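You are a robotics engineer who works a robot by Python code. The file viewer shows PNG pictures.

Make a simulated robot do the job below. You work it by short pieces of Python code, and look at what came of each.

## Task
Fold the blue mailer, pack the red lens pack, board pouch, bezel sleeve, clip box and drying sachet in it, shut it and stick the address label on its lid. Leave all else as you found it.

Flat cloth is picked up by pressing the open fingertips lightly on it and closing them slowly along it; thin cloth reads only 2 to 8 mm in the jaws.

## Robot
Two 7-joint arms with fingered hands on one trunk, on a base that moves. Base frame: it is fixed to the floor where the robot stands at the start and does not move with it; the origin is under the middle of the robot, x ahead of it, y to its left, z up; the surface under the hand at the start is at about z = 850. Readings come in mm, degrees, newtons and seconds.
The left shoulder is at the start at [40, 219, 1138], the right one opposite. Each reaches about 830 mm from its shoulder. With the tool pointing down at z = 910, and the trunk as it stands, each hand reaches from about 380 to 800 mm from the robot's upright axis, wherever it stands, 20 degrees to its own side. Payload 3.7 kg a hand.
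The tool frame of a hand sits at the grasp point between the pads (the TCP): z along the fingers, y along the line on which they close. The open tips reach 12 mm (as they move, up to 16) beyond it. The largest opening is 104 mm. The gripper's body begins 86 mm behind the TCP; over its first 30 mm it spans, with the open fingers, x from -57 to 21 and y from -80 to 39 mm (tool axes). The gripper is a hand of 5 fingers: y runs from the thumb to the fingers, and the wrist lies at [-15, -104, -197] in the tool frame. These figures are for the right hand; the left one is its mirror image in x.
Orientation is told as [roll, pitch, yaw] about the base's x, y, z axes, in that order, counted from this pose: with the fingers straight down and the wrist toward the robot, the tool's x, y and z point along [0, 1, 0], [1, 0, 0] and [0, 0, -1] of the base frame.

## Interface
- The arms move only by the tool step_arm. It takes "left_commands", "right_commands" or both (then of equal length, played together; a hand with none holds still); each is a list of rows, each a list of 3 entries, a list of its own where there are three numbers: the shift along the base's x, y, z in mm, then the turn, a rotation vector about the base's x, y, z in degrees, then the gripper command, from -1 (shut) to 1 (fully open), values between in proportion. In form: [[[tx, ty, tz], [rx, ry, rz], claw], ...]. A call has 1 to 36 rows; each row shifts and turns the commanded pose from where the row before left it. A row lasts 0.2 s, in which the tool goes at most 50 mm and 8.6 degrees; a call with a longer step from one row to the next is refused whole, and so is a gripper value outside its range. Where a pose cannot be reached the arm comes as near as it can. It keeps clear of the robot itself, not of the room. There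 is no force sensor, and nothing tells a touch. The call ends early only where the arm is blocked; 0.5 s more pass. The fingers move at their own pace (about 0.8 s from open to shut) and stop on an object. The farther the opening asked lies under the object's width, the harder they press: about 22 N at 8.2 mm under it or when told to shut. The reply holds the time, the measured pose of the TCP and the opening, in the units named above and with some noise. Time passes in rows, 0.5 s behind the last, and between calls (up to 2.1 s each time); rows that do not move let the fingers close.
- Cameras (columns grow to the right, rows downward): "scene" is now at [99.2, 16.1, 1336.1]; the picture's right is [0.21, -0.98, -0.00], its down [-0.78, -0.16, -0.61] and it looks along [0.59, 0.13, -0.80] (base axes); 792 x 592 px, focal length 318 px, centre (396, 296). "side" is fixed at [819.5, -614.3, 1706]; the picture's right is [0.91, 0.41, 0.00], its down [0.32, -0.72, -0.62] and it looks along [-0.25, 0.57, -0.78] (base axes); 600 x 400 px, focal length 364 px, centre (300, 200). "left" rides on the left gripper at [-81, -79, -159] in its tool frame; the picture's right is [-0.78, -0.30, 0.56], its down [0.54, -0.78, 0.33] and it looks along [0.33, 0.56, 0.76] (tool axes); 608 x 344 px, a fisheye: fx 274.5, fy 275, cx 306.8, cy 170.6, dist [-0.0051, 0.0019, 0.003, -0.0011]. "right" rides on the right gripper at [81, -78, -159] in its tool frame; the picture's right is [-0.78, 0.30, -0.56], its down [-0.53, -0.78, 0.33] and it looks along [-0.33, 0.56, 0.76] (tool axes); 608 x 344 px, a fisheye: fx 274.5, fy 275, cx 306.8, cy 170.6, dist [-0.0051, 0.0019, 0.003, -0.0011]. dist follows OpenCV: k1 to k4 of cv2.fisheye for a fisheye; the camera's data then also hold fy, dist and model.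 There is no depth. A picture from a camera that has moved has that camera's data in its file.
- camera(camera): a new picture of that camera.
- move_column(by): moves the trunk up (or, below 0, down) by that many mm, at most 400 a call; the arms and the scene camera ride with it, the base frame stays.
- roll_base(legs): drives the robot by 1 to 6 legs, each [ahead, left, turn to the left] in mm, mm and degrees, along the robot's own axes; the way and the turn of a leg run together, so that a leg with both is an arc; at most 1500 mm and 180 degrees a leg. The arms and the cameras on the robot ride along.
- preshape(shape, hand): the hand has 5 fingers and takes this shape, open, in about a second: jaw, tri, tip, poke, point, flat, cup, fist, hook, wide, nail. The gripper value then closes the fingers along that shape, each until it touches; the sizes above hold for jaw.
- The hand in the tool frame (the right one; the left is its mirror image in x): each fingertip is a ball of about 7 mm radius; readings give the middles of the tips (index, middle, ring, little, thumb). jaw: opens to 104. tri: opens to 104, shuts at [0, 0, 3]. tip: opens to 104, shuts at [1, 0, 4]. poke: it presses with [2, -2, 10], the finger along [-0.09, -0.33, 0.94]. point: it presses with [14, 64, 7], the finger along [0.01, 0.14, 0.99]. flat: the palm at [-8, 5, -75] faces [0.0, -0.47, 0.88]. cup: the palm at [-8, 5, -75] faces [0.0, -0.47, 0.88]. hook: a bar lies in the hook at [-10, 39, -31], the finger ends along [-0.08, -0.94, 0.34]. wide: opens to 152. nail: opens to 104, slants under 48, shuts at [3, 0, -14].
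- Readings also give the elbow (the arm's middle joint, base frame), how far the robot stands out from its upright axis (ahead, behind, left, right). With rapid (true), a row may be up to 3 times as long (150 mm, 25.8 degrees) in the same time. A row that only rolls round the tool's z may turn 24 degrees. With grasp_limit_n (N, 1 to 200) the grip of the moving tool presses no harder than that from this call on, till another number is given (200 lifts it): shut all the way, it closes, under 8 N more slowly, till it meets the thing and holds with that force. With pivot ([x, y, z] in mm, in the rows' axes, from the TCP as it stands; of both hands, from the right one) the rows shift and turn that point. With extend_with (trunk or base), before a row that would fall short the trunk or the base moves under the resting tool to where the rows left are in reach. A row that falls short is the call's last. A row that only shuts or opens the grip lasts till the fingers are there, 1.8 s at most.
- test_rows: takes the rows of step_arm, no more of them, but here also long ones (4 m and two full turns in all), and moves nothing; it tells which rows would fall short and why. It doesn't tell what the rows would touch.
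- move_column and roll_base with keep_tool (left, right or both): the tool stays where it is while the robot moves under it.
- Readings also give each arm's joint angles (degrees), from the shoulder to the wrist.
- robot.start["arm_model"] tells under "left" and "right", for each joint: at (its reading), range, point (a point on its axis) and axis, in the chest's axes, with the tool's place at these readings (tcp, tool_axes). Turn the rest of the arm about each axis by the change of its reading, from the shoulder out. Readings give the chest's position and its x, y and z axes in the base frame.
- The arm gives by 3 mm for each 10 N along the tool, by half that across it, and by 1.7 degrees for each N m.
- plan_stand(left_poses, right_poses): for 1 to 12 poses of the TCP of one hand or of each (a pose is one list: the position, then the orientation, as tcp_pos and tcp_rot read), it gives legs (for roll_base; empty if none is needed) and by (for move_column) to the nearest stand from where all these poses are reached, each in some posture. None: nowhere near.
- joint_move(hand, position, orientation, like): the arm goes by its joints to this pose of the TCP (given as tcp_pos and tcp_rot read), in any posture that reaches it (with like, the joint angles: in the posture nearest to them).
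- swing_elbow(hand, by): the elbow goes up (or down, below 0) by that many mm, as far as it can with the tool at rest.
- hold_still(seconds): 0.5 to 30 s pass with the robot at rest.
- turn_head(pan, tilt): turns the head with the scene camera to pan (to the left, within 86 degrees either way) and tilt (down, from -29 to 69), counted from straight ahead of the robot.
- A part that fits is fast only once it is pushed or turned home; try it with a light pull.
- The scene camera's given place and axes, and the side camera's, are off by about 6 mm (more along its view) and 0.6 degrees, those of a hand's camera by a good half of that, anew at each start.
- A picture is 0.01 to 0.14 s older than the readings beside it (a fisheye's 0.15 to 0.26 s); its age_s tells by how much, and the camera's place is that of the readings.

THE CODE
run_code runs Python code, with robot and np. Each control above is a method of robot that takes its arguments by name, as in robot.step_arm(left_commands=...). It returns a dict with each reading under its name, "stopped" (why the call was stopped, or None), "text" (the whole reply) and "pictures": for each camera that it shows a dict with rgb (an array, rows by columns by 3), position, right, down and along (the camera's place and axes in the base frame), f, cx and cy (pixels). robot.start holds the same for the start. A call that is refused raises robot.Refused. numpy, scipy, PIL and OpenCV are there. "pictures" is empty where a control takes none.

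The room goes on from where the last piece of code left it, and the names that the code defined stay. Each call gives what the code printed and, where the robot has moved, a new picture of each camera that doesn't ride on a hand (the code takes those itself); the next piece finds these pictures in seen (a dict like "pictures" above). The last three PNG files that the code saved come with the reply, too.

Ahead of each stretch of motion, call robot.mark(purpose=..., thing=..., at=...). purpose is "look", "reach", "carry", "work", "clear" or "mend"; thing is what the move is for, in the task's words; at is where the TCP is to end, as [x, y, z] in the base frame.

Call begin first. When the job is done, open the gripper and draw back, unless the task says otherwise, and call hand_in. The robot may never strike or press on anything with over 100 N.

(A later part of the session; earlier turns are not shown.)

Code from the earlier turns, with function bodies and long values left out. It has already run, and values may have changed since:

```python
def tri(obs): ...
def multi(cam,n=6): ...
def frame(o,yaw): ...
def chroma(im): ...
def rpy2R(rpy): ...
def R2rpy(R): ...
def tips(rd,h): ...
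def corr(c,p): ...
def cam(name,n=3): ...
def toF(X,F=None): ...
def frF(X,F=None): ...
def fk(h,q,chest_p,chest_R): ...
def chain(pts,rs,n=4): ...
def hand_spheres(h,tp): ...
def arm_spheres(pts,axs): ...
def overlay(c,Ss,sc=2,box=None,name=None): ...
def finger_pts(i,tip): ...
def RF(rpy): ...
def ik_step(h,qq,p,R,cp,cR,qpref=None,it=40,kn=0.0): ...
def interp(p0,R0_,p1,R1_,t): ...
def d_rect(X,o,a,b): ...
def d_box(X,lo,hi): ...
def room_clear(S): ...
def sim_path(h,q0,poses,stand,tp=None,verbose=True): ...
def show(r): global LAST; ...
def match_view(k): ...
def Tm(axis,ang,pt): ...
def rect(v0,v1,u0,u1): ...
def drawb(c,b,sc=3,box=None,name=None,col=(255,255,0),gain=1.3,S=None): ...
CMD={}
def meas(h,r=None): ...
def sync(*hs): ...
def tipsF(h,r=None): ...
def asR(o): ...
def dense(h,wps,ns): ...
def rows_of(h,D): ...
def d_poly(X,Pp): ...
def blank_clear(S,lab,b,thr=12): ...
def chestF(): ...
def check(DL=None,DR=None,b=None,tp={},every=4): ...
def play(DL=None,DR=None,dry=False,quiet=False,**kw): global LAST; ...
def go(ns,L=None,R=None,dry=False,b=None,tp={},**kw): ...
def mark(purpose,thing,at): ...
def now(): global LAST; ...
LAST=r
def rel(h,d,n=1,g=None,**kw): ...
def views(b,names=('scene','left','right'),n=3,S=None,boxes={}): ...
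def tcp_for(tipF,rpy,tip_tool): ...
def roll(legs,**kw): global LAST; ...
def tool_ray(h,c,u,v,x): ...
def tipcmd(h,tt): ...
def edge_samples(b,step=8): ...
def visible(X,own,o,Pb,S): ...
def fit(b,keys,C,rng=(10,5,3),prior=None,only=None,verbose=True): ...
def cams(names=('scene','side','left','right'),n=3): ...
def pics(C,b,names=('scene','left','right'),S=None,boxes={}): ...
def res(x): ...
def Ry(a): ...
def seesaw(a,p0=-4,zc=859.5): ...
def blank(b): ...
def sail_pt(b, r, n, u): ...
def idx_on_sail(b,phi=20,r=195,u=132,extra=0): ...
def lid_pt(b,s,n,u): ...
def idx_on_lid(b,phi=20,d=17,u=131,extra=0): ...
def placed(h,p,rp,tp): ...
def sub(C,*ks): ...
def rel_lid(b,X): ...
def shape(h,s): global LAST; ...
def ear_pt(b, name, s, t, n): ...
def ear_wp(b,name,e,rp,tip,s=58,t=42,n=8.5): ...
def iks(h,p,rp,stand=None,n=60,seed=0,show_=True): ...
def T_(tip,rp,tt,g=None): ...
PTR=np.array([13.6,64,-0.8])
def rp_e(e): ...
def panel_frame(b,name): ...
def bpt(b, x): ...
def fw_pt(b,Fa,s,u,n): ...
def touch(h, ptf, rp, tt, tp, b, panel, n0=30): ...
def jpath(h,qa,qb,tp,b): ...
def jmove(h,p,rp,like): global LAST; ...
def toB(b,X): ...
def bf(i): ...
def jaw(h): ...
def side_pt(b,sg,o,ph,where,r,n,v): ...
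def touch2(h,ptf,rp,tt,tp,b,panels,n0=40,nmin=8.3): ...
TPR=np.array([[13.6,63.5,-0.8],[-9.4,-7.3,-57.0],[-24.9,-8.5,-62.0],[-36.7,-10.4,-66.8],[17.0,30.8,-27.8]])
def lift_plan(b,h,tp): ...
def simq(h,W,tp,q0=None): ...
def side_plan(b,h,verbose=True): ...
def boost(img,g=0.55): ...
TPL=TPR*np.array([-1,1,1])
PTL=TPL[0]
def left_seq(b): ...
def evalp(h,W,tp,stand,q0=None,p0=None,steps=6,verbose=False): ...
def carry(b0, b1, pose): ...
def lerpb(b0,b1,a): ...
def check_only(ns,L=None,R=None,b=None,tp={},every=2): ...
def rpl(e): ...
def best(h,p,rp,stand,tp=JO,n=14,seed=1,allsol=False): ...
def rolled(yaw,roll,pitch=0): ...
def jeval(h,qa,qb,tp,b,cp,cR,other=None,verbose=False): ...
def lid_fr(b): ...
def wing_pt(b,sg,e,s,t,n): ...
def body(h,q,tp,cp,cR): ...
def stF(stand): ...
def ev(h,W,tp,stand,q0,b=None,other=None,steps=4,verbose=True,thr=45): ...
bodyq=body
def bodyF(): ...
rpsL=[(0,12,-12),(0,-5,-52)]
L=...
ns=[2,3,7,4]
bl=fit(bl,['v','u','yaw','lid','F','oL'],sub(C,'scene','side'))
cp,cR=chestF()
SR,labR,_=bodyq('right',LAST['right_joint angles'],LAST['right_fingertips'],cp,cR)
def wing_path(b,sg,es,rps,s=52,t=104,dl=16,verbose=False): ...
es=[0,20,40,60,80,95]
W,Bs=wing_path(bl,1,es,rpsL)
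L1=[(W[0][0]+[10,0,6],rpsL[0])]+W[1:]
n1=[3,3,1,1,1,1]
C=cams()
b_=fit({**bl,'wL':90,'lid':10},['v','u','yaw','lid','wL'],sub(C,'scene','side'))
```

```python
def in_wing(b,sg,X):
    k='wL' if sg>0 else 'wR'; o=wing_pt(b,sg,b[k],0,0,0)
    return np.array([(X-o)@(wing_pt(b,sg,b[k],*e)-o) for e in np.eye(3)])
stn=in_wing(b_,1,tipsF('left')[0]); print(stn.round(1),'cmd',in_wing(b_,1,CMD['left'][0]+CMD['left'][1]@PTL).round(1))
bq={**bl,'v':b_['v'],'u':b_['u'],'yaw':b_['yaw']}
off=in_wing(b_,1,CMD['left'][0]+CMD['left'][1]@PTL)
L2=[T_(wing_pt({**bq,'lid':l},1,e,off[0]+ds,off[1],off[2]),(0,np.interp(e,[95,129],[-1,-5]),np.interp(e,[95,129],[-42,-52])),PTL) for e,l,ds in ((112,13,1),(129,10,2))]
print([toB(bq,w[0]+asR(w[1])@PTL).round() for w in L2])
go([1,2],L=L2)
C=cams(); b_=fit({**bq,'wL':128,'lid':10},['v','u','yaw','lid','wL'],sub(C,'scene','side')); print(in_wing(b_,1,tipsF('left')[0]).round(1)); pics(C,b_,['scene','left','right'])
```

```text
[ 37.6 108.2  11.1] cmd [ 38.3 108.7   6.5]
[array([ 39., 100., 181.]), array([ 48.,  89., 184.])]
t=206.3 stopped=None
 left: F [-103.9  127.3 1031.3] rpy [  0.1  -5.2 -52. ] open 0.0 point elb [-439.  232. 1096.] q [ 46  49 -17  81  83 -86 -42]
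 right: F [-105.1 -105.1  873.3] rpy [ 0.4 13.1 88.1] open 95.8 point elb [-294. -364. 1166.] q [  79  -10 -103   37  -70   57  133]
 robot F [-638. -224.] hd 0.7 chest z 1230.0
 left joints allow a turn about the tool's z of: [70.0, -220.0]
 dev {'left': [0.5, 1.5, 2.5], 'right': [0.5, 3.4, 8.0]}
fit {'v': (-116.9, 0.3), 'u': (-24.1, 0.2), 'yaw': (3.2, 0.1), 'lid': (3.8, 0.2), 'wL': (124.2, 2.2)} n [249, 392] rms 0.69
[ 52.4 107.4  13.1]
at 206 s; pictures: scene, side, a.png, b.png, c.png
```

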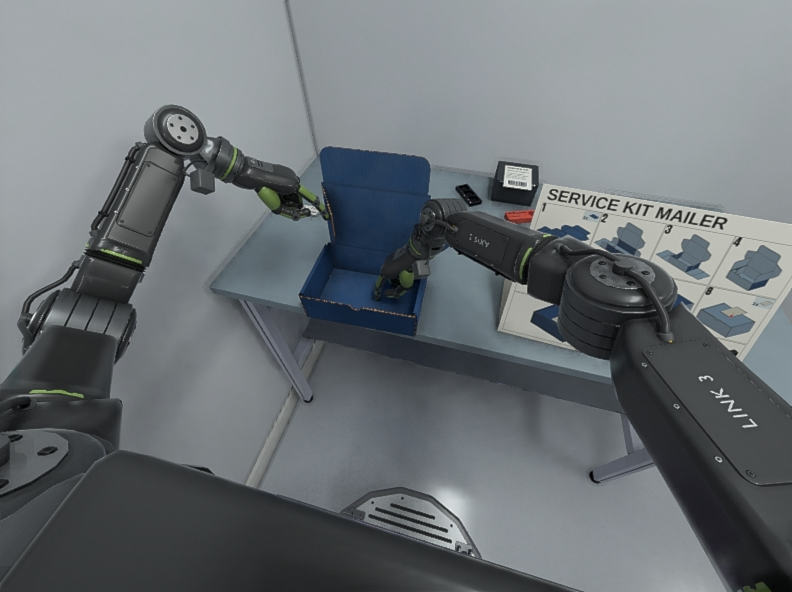

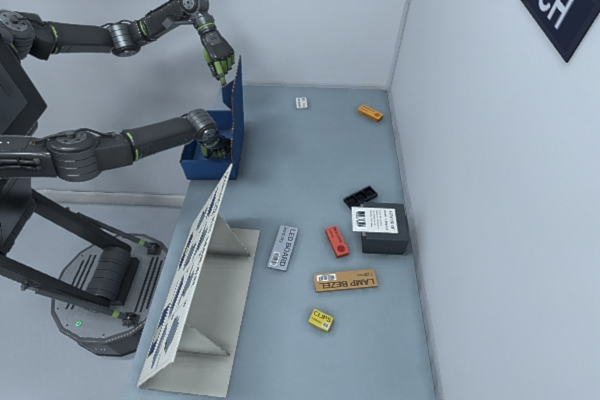

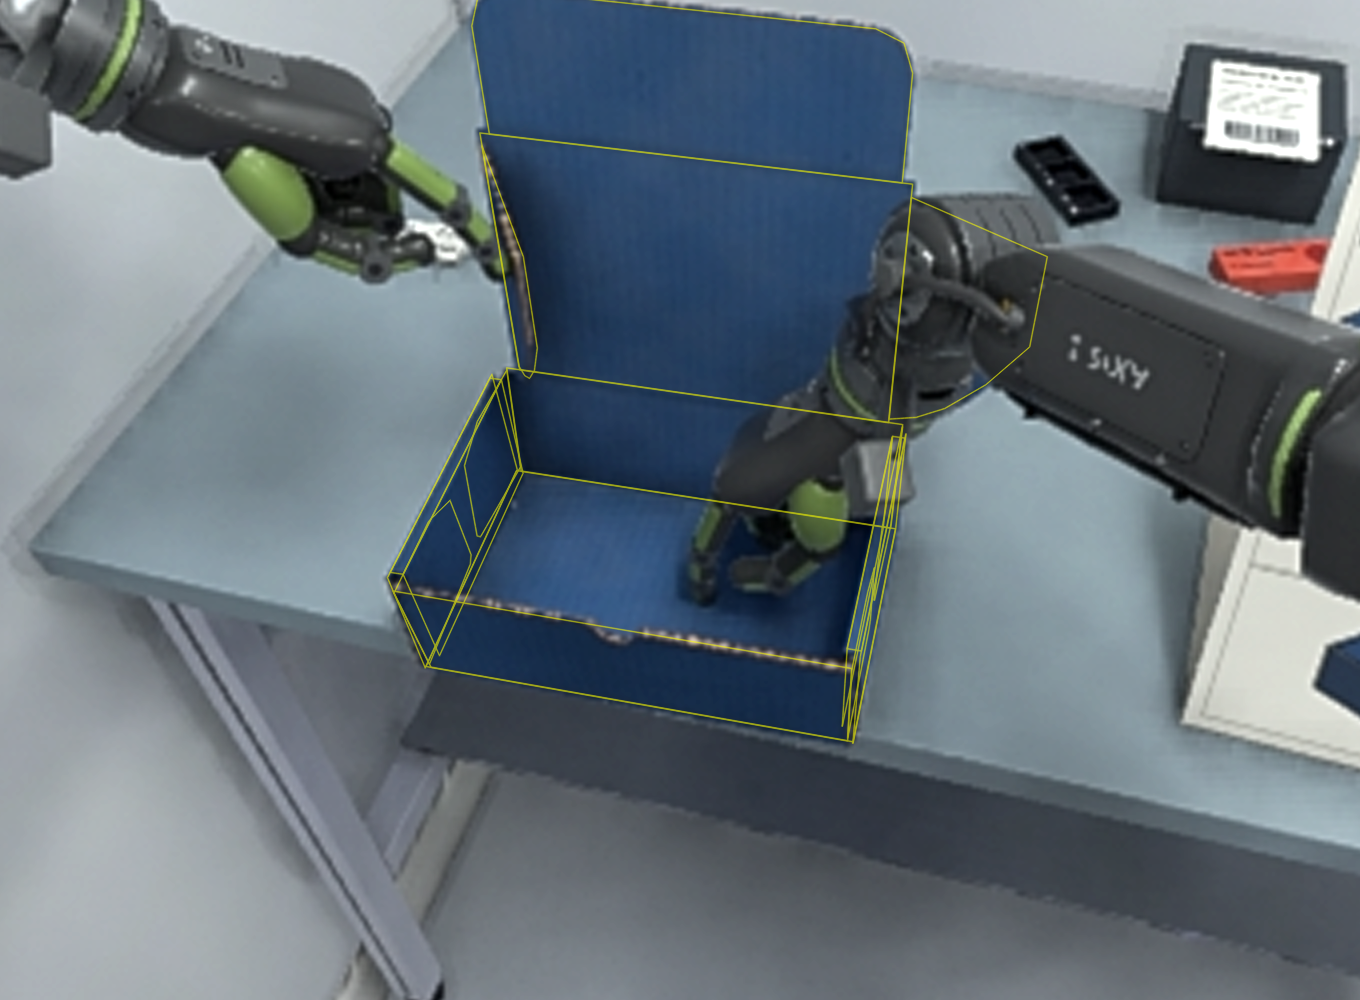

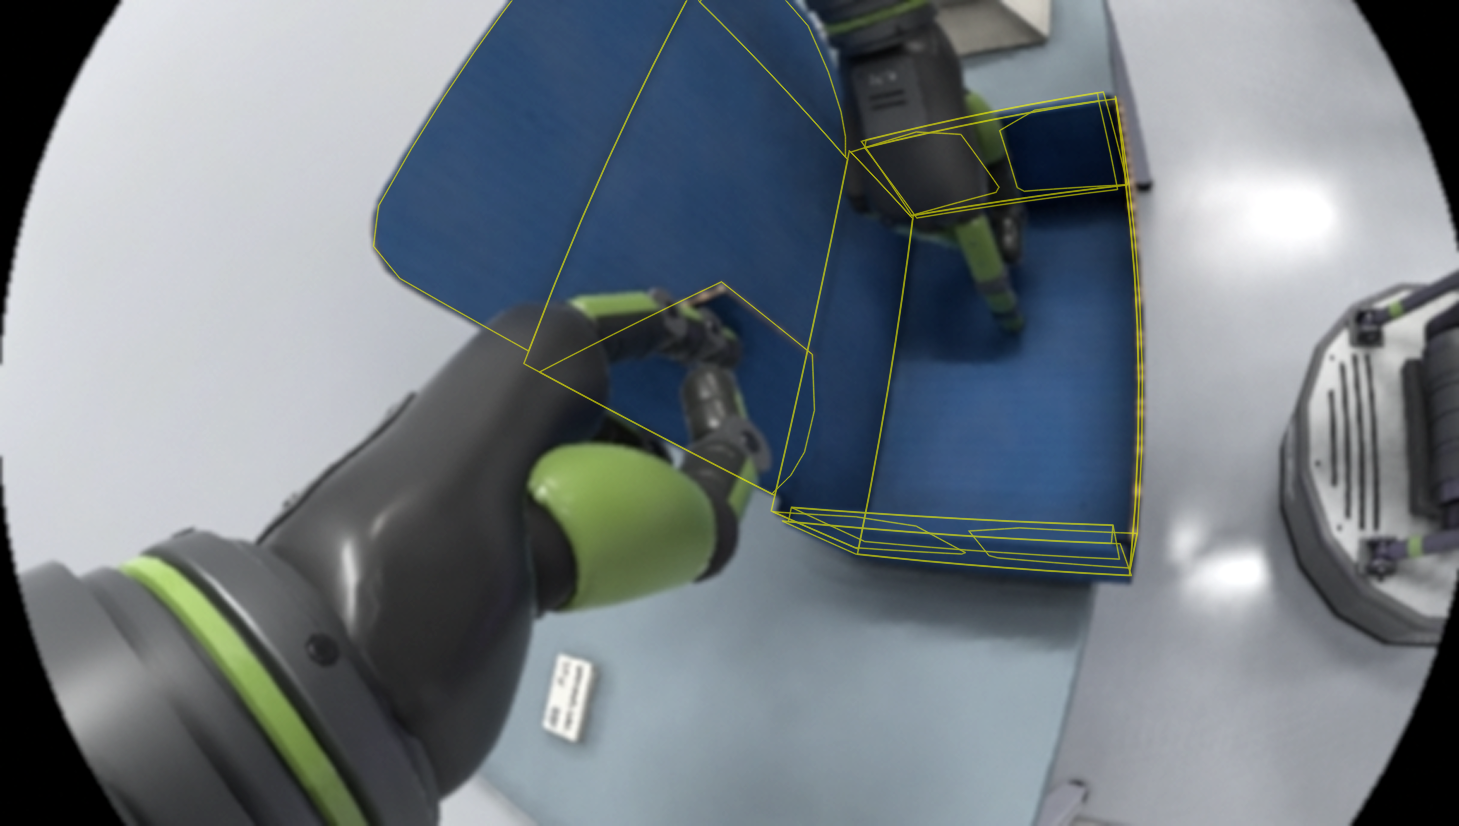

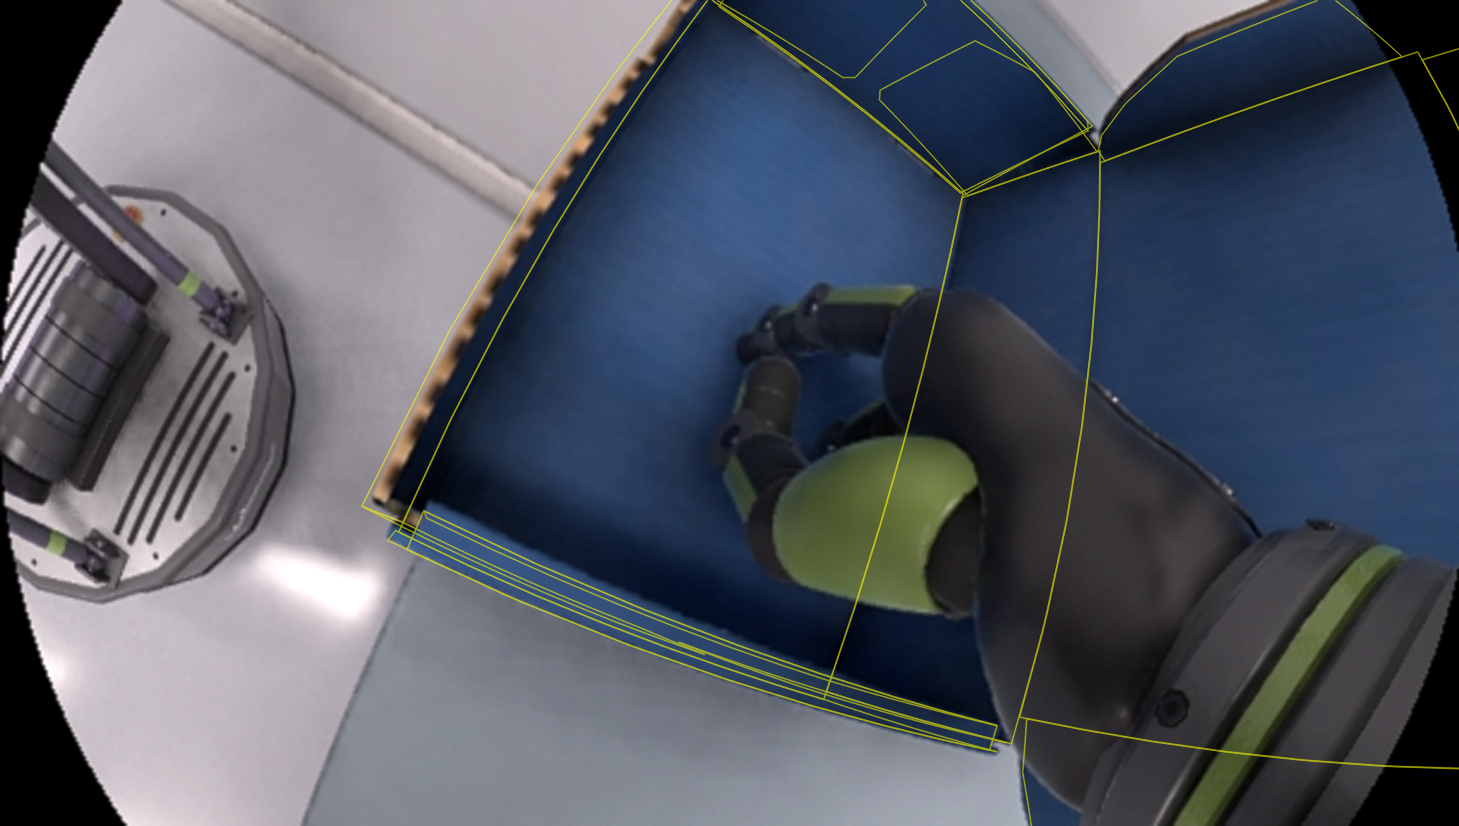

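```python
bq={**bq,'v':b_['v'],'u':b_['u'],'yaw':b_['yaw']}
off=in_wing(b_,1,CMD['left'][0]+CMD['left'][1]@PTL); print(off)
Wp=T_(wing_pt({**bq,'lid':3},1,b_['wL']+9.5,off[0],off[1],off[2]),(0,-6,-54),PTL)
Wb=T_(wing_pt({**bq,'lid':7},1,105,52,106,10),(0,-1,-46),PTL)
Wc=T_(wing_pt({**bq,'lid':7},1,85,62,106,20),(0,5,-38),PTL)
go([1,1,1,2],L=[Wp,Wp,Wb,Wc])
C=cams(); b_=fit({**bq,'wL':86,'lid':8},['v','u','yaw','lid','wL'],sub(C,'scene','side')); print(in_wing(b_,1,tipsF('left')[0]).round(1)); pics(C,b_,['scene','left','right'])
```

```text
[ 51.75954925 104.06909136  11.33077578]
Traceback (most recent call last):
  File "code140", line 6, in <module>
    go([1,1,1,2],L=[Wp,Wp,Wb,Wc])
    ~~^^^^^^^^^^^^^^^^^^^^^^^^^^^
  File "code13", line 78, in go
    return play(DL,DR,dry,**kw)
  File "code13", line 69, in play
    r=robot.step_arm(**a,**kw); LAST=r
Refused: row 3 steps farther than a row can; nothing moved
at 206 s; pictures: scene, side
```

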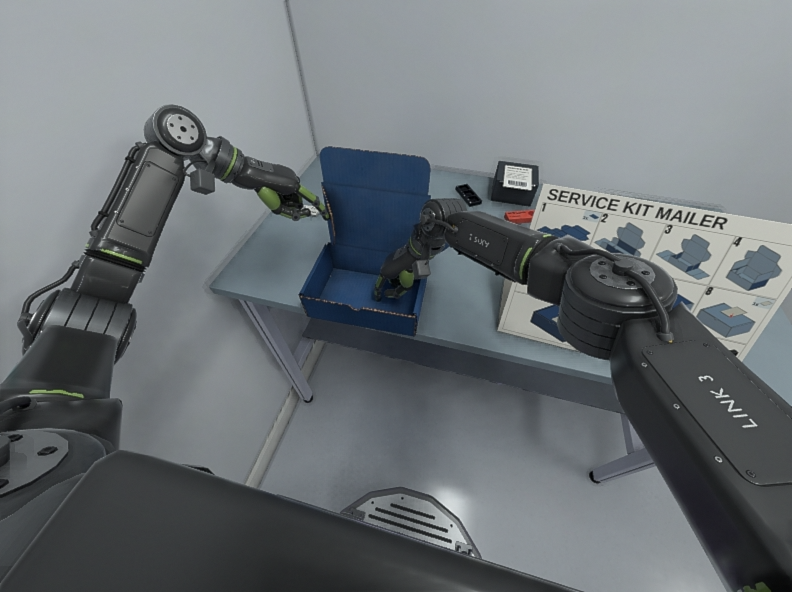

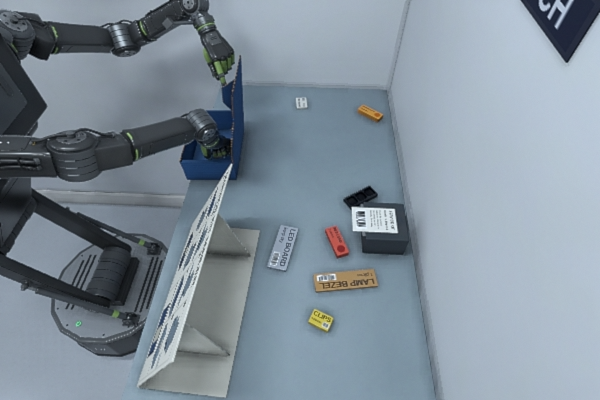

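```python
go([1,1,2,2],L=[Wp,Wp,Wb,Wc])
C=cams(); b_=fit({**bq,'wL':86,'lid':8},['v','u','yaw','lid','wL'],sub(C,'scene','side')); print(in_wing(b_,1,tipsF('left')[0]).round(1)); pics(C,b_,['scene','left','right'])
```

```text
t=208.1 stopped=None
 left: F [-137.4  162.7 1042. ] rpy [  0.1   4.8 -38. ] open 0.0 point elb [-460.  255. 1112.] q [ 45  56 -18  89  76 -90 -24]
 right: F [-104.6 -105.2  873.1] rpy [ 0.4 13.  88.2] open 95.8 point elb [-294. -363. 1166.] q [  79  -11 -103   36  -69   57  133]
 robot F [-638. -224.] hd 0.6 chest z 1230.9
 left joints allow a turn about the tool's z of: [80.0, -210.0]
 dev {'left': [-0.5, 1.4, 2.5], 'right': [1.0, 3.3, 7.8]}
fit {'v': (-116.9, 0.3), 'u': (-24.0, 0.2), 'yaw': (3.3, 0.1), 'lid': (4.2, 0.2), 'wL': (84.9, 0.7)} n [258, 393] rms 0.66
[ 68.  104.2  20.2]
at 208 s; pictures: scene, side, a.png, b.png, c.png
```

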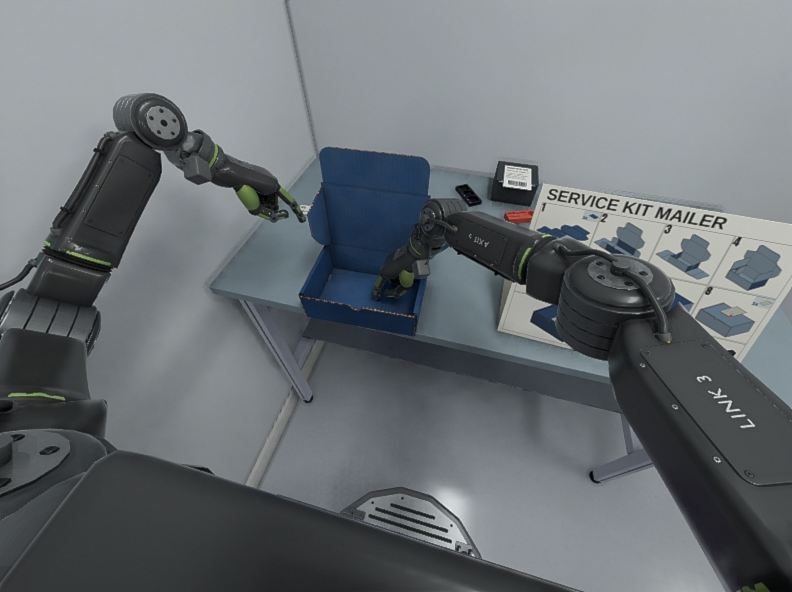

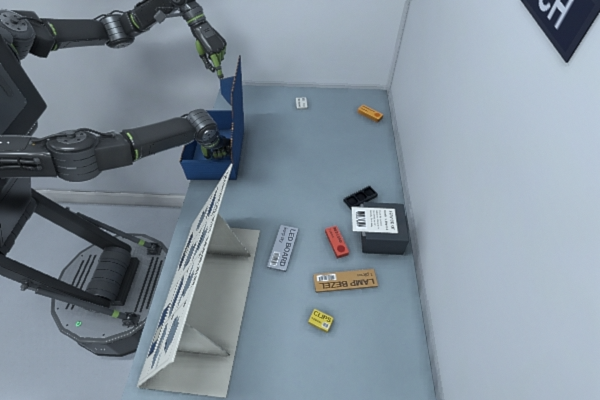

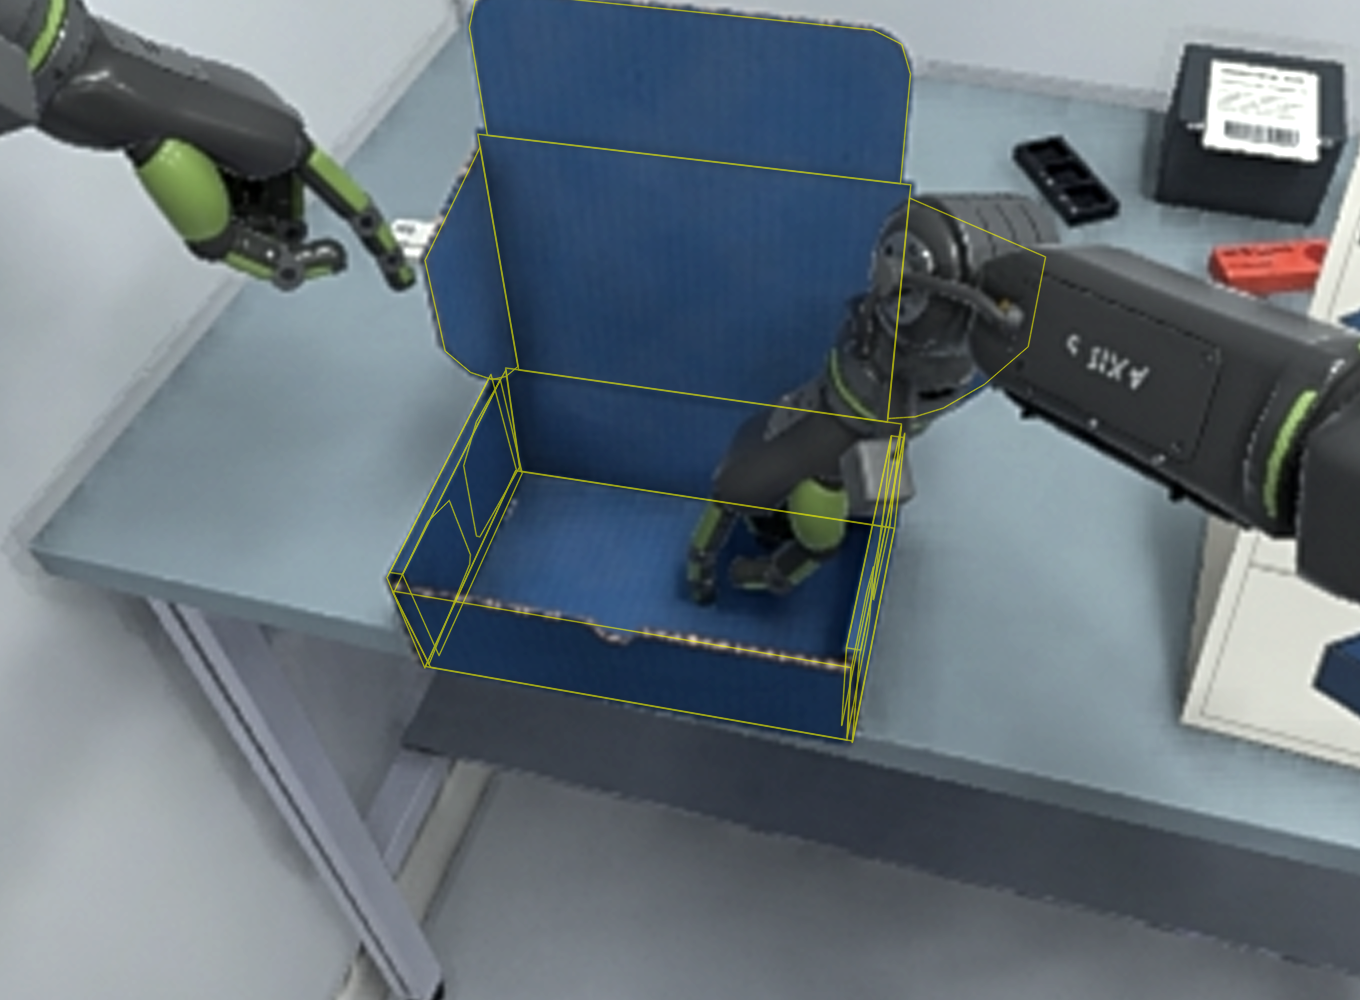

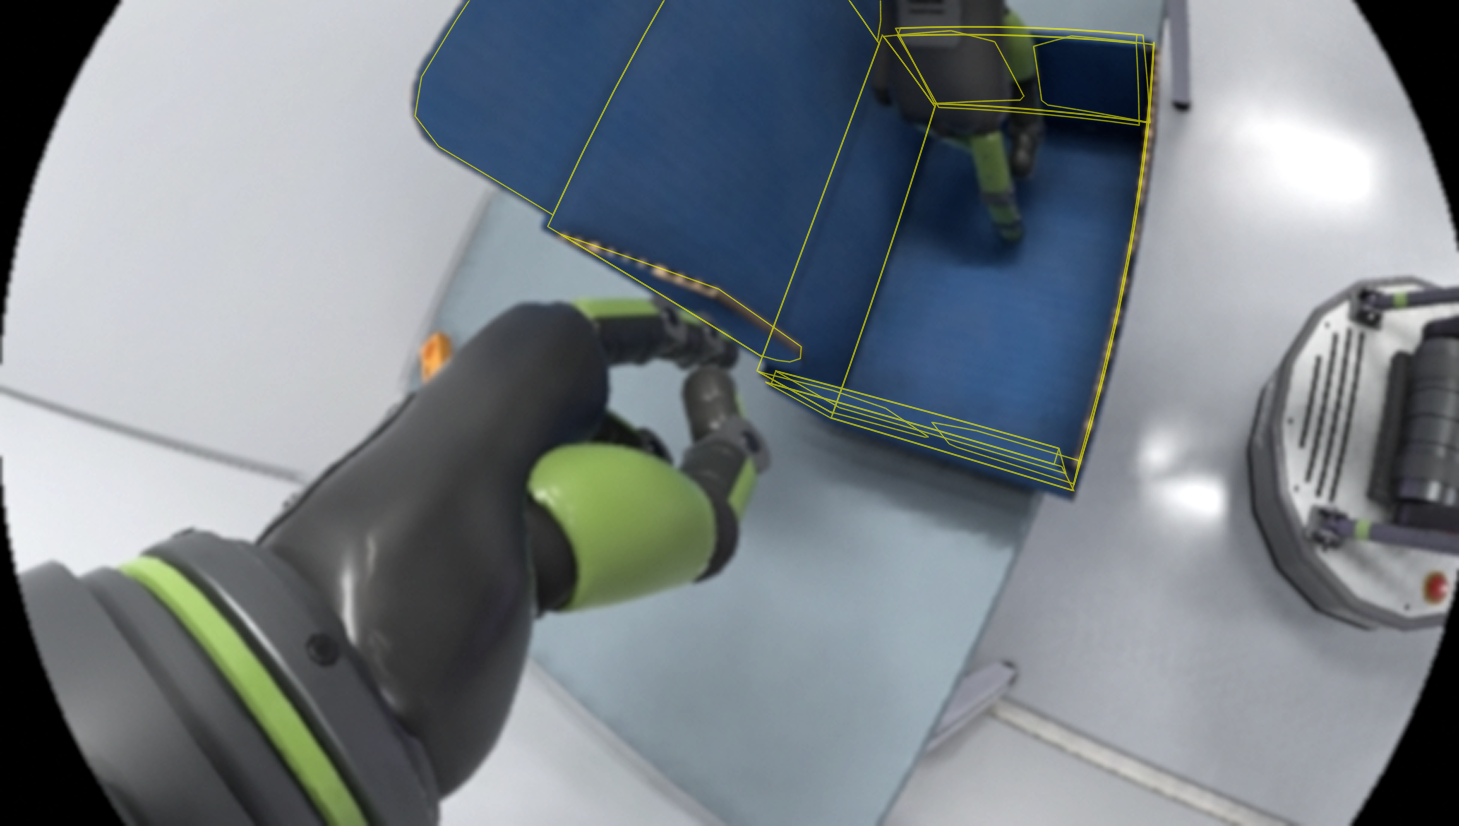

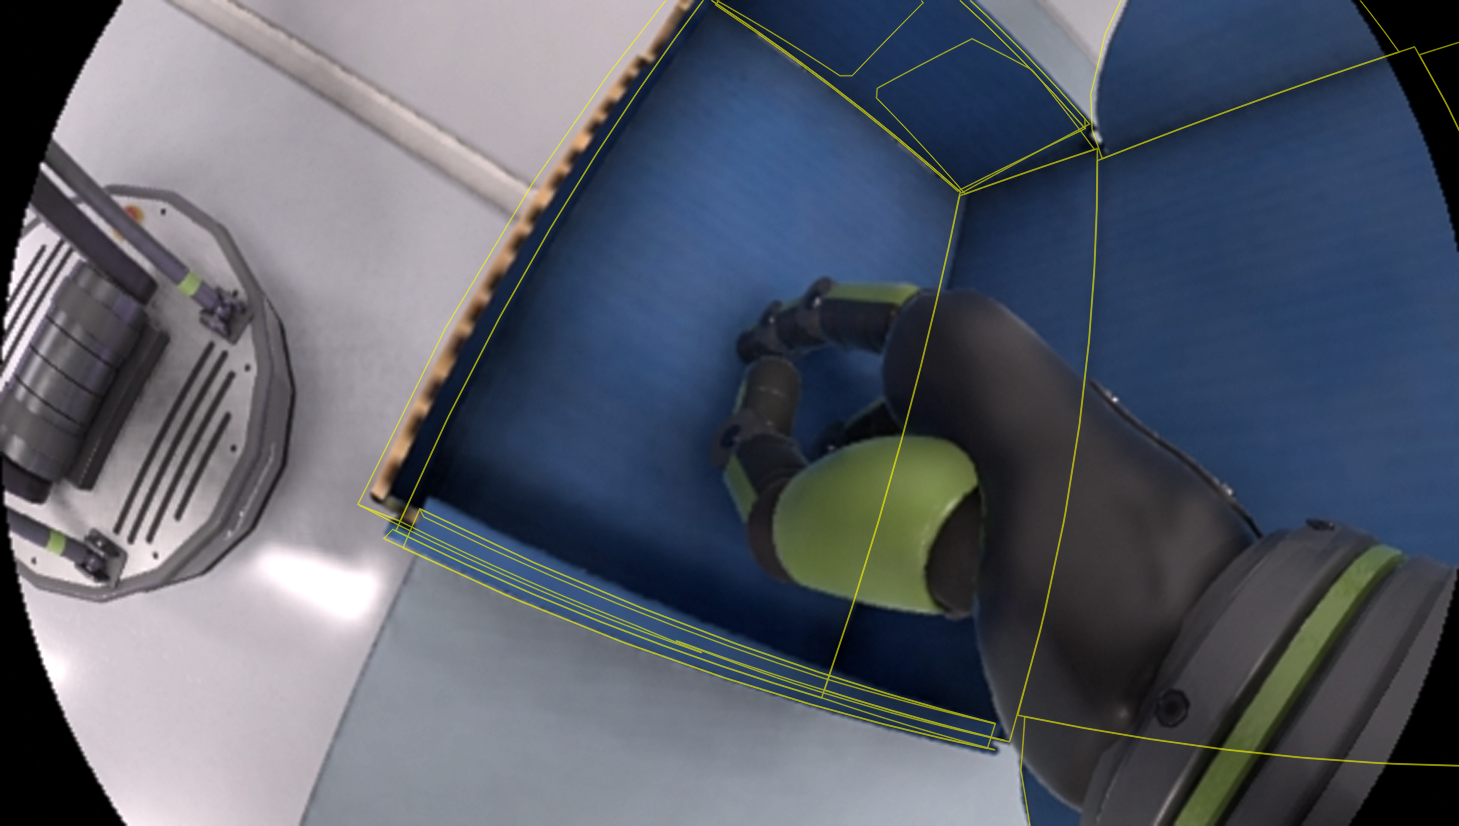

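```python
bl=dict(b_); bl['wL']=84.5
rpHL=(0,25,-17); rpsR=[(0,7,68),(0,-7,70)]
es=[0,20,40,60,80,95]
WR,BsR=wing_path(bl,-1,es,rpsR)
pR=CMD['right'][0]; mR=meas('right')[0]
Lw=[T_(bpt(bl,[-22,118,165]),(0,14,-30),PTL),T_(bpt(bl,[-5,40,125]),(0,23,-19),PTL),T_(bpt(bl,[44,4,45]),rpHL,PTL),T_(bpt(bl,[51,2,14]),rpHL,PTL),T_(bpt(bl,[52,2,0])*[1,1,0]+[0,0,849.5],rpHL,PTL)]
Rw=[(mR+[0,0,85],(0,13,86)),T_(bpt(bl,[25,-120,185]),(0,9,74),PTR),(WR[0][0]+[-12,0,44],rpsR[0]),(WR[0][0]+[6,0,42],rpsR[0]),(WR[0][0]+[10,0,34],rpsR[0])]
ns=[3,3,3,1,2]
go(ns,L=Lw,R=Rw,dry=True,b=bl,tp={'left':TPL,'right':TPR})
SL,labL=placed('left',Lw[-1][0]+[0,0,8],rpHL,TPL)
for tl in (0,8,16): print(tl,blank_clear(SL,labL,{**bl,'lid':bl['lid']+tl},25))
```

```text
row 11 left {'base': (-6, 'f0'), 'B': (10, 'f0'), 'lid': (7, 'palm')}
 check {'rtable': (23, 0), 'ltable': (-8, 11)} {'left': [46, 30, -40, 79, 47, -90, 10], 'right': [96, 7, -95, 38, -64, 69, 140]}
 max step {'left_commands': (38, np.float64(4.7)), 'right_commands': (55, np.float64(4.2))}
 test: ['every row is in reach']
0 {'base': (-2, 'f0'), 'B': (11, 'f0'), 'lid': (8, 'palm')}
8 {'base': (-2, 'f0'), 'B': (11, 'f0'), 'lid': (4, 'palm')}
16 {'base': (-2, 'f0'), 'B': (11, 'f0'), 'lid': (0, 'palm'), 'tuck': (-1, 'wrist'), 'wL': (24, 'wrist')}
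at 208 s; pictures: scene, side
```

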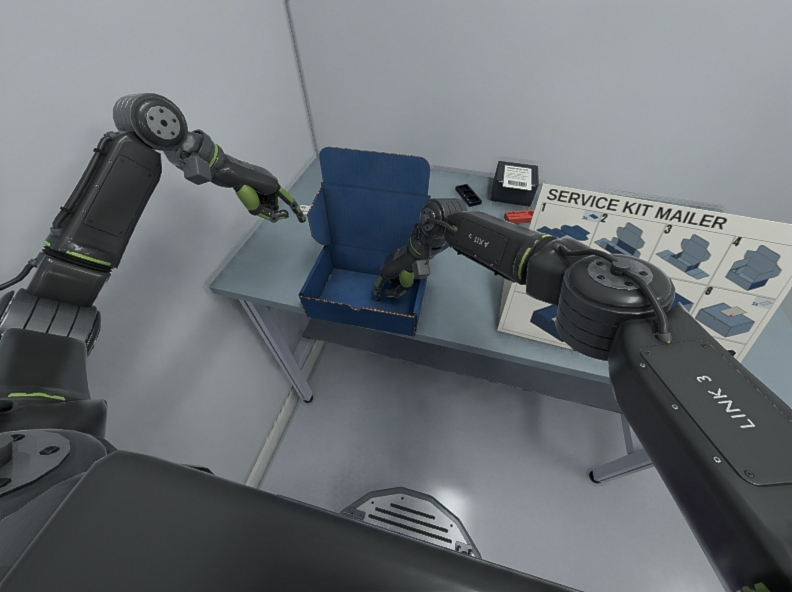

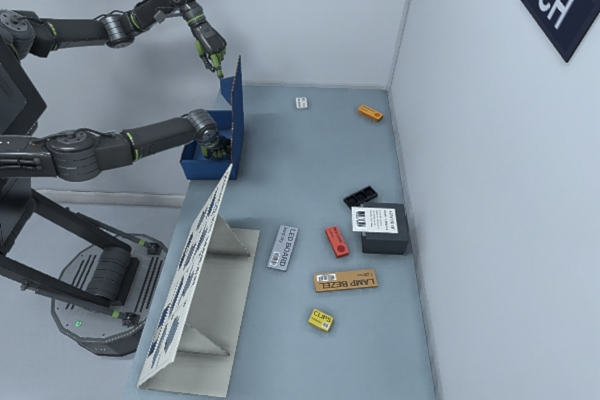

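```python
ns=[3,4,3,1,2]
check_only(ns,L=Lw,R=Rw,b=bl,tp={'left':TPL,'right':TPR},every=1)
mark('reach','right wing of the lid',WR[0][0])
go(ns,L=Lw,R=Rw)
C=cams(); bl=fit(bl,['v','u','yaw','lid','wL'],sub(C,'scene','side')); pics(C,bl,['scene','left','right'])
print(toB(bl,tipsF('right')[0]).round(1),toB(bl,tipsF('left')[0]).round(1))
```

```text
row 10 left {'base': (6, 'f0'), 'lid': (9, 'palm')}
  row 11 left {'base': (-6, 'f0'), 'B': (11, 'f0'), 'lid': (8, 'palm')}
  row 12 left {'base': (-6, 'f0'), 'B': (10, 'f0'), 'lid': (7, 'palm')}
 check {'rtable': (26, 0), 'ltable': (-8, 12)} {'left': [47, 30, -41, 79, 47, -90, 10], 'right': [96, 7, -95, 38, -64, 68, 140]}
t=211.3 stopped=None
 left: F [-110.9   10.3  884.5] rpy [ -0.3  22.9 -17.2] open 96.1 point elb [-384.  164. 1062.] q [ 49  34 -45  82  51 -88  13]
 right: F [  -5.3 -242.4 1073.4] rpy [-0.1  6.8 68. ] open 95.8 point elb [-280. -466. 1258.] q [ 95   8 -90  40 -69  70 142]
 robot F [-638. -224.] hd 0.7 chest z 1228.5
 left joints allow a turn about the tool's z of: [70.0, -120.0]
 right joints allow a turn about the tool's z of: [20.0, -10.0]
 dev {'left': [5.5, -0.6, 8.9], 'right': [-1.4, 0.4, 1.6]}
fit {'v': (-117.0, 0.4), 'u': (-24.9, 0.2), 'yaw': (3.1, 0.2), 'lid': (4.0, 0.2), 'wL': (78.6, 4.7)} n [311, 263] rms 0.75
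[ 112.4 -161.4  214.7] [52.8  4.4  8.7]
at 211 s; pictures: scene, side, a.png, b.png, c.png
```

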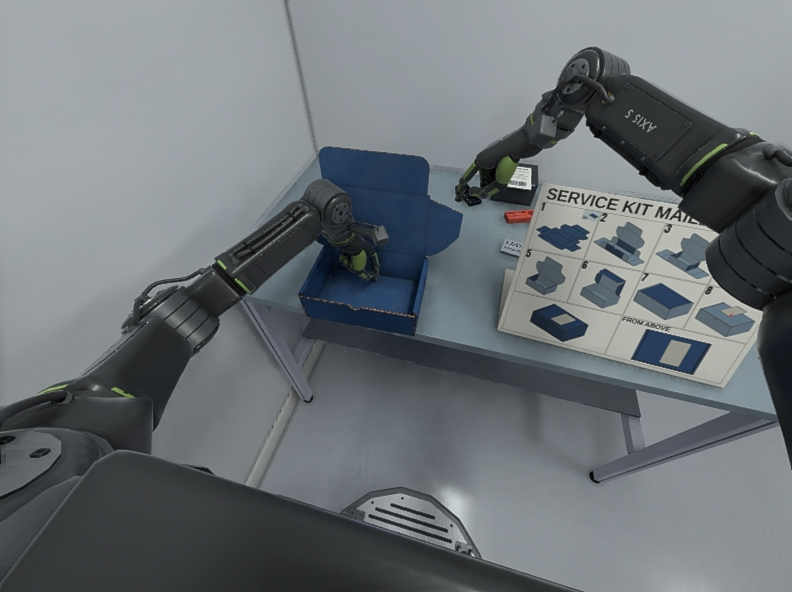

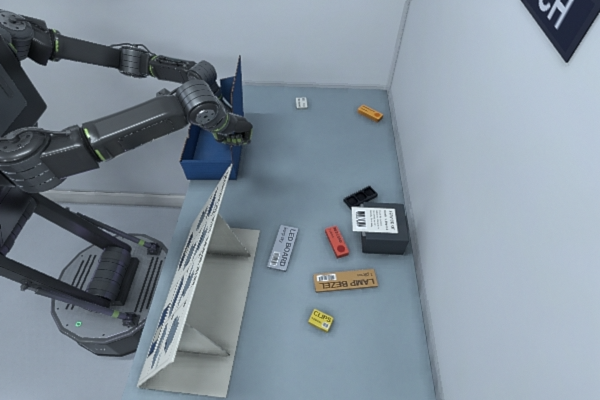

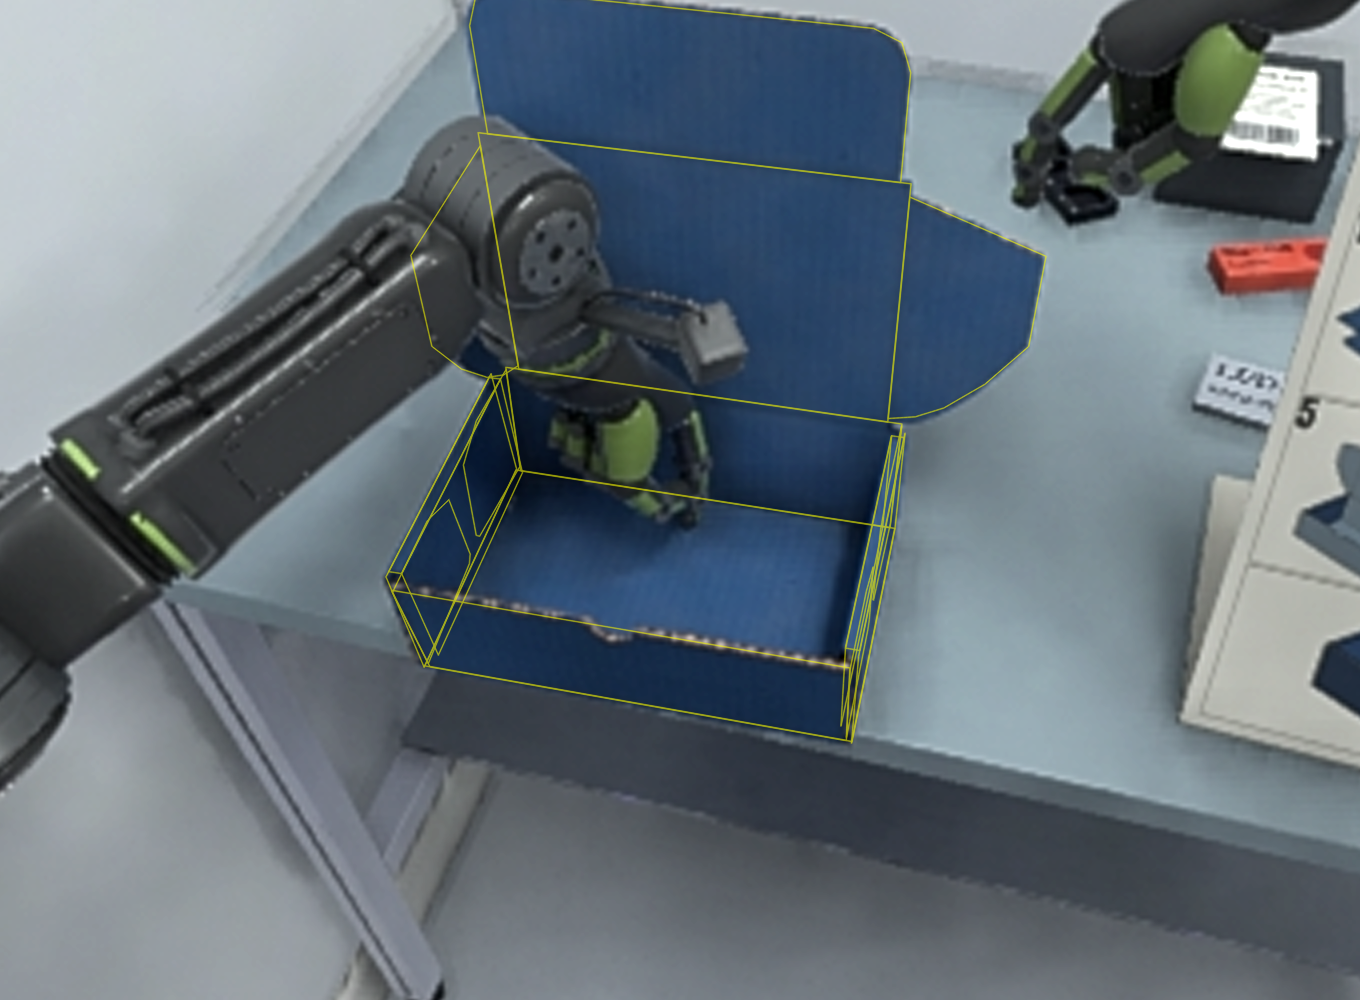

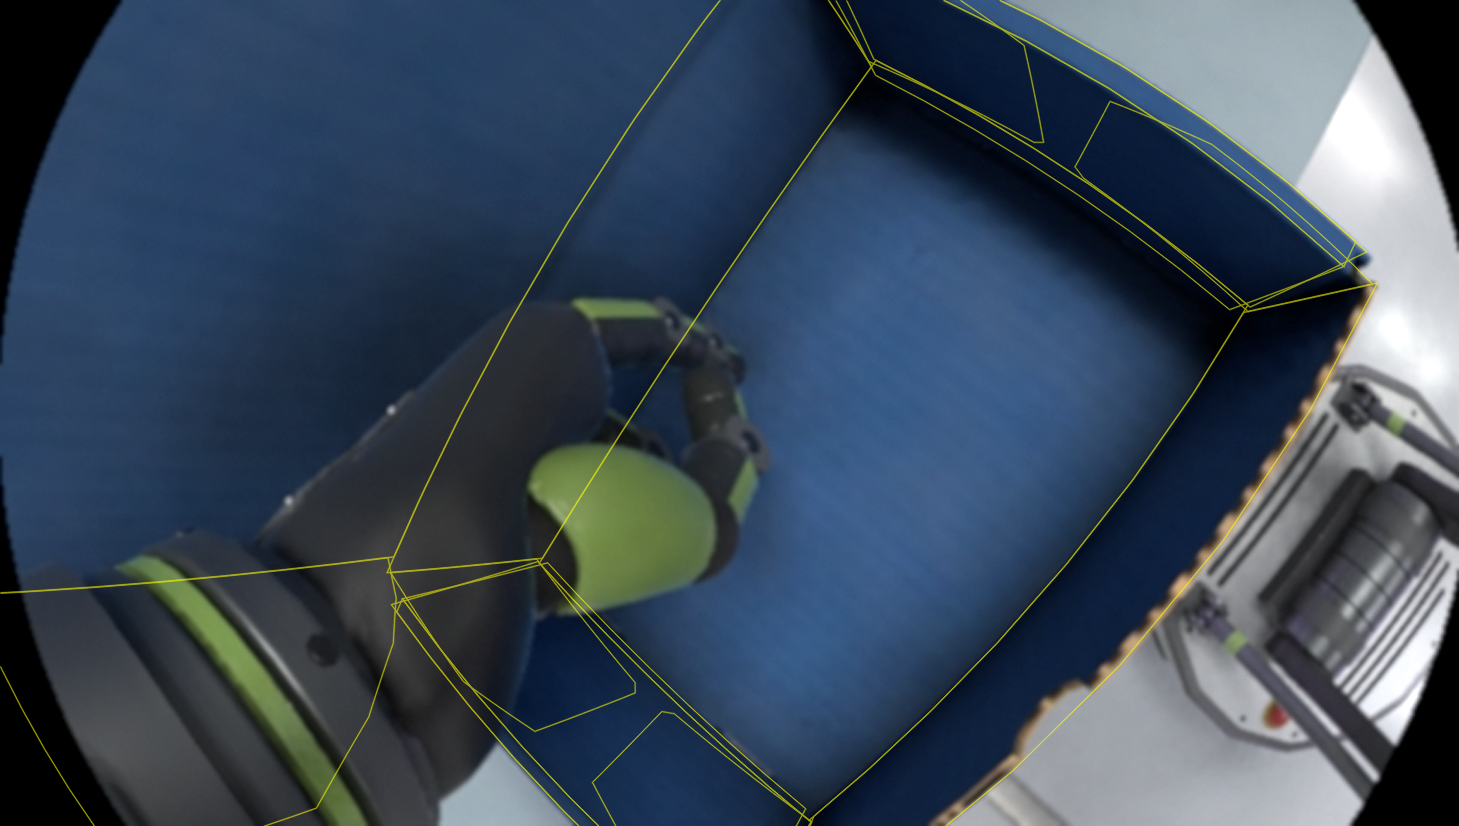

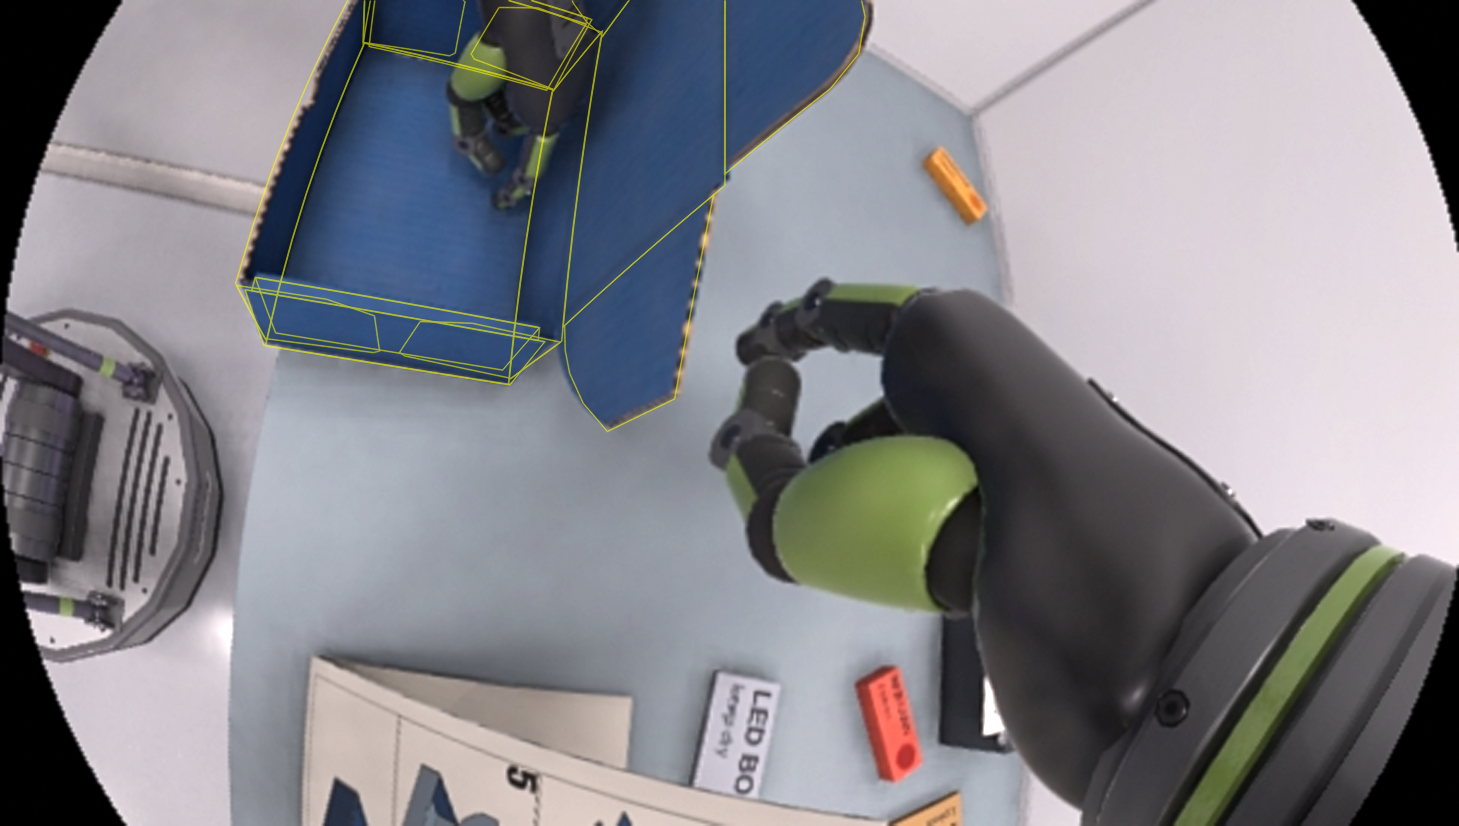

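```python
Cv1=C; bl['wL']=84.5
es=[0,20,40,60,80,95]
WR,BsR=wing_path(bl,-1,es,rpsR)
R1=[(WR[0][0]+[9,0,6],rpsR[0])]+WR[1:]+[T_(wing_pt({**bl,'lid':10},-1,113,47,105,8.5),(0,-6,70),PTR),T_(wing_pt({**bl,'lid':5},-1,126,50,104,9.5),(0,-7,70),PTR)]
n1=[2,3,1,1,1,1,1,2]
check_only(n1,R=R1,b=None,tp={'right':TPR})
mark('work','right wing of the lid',R1[-1][0])
go(n1,R=R1)
C=cams(); b_=fit({**bl,'wR':122,'lid':5},['v','u','yaw','lid','wR'],sub(C,'scene','side')); print(in_wing(b_,-1,tipsF('right')[0]).round(1)); pics(C,b_,['scene','left','right'])
b2_=fit(b_,['wR'],sub(C,'right'),only=['wR'])
```

```text
check {'hands': (53, 10)} {'left': [49, 33, -46, 79, 51, -88, 12], 'right': [89, 20, -92, 74, -76, 46, 158]}
t=214.2 stopped=None
 left: F [-111.4   11.5  883.1] rpy [ -0.   22.4 -16.5] open 0.1 point elb [-386.  161. 1058.] q [ 49  34 -45  82  50 -87  13]
 right: F [ -76.2 -173.3 1029.2] rpy [ 0.4 -7.3 69.8] open 0.0 point elb [-288. -534. 1221.] q [ 88  20 -91  75 -77  46 160]
 robot F [-638. -224.] hd 0.7 chest z 1228.5
 right joints allow a turn about the tool's z of: [0.0, -50.0]
 dev {'left': [5.1, 0.5, 7.5], 'right': [-1.6, 0.5, 3.8]}
fit {'v': (-109.7, 0.3), 'u': (-16.9, 0.3), 'yaw': (-2.2, 0.2), 'lid': (5.1, 0.3), 'wR': (26.9, 3.6)} n [236, 274] rms 0.85
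[  2.1 109.4 -53.7]
fit {'wR': (-39.6, 50.0)} n [2] rms 1.67
at 214 s; pictures: scene, side, a.png, b.png, c.png
```

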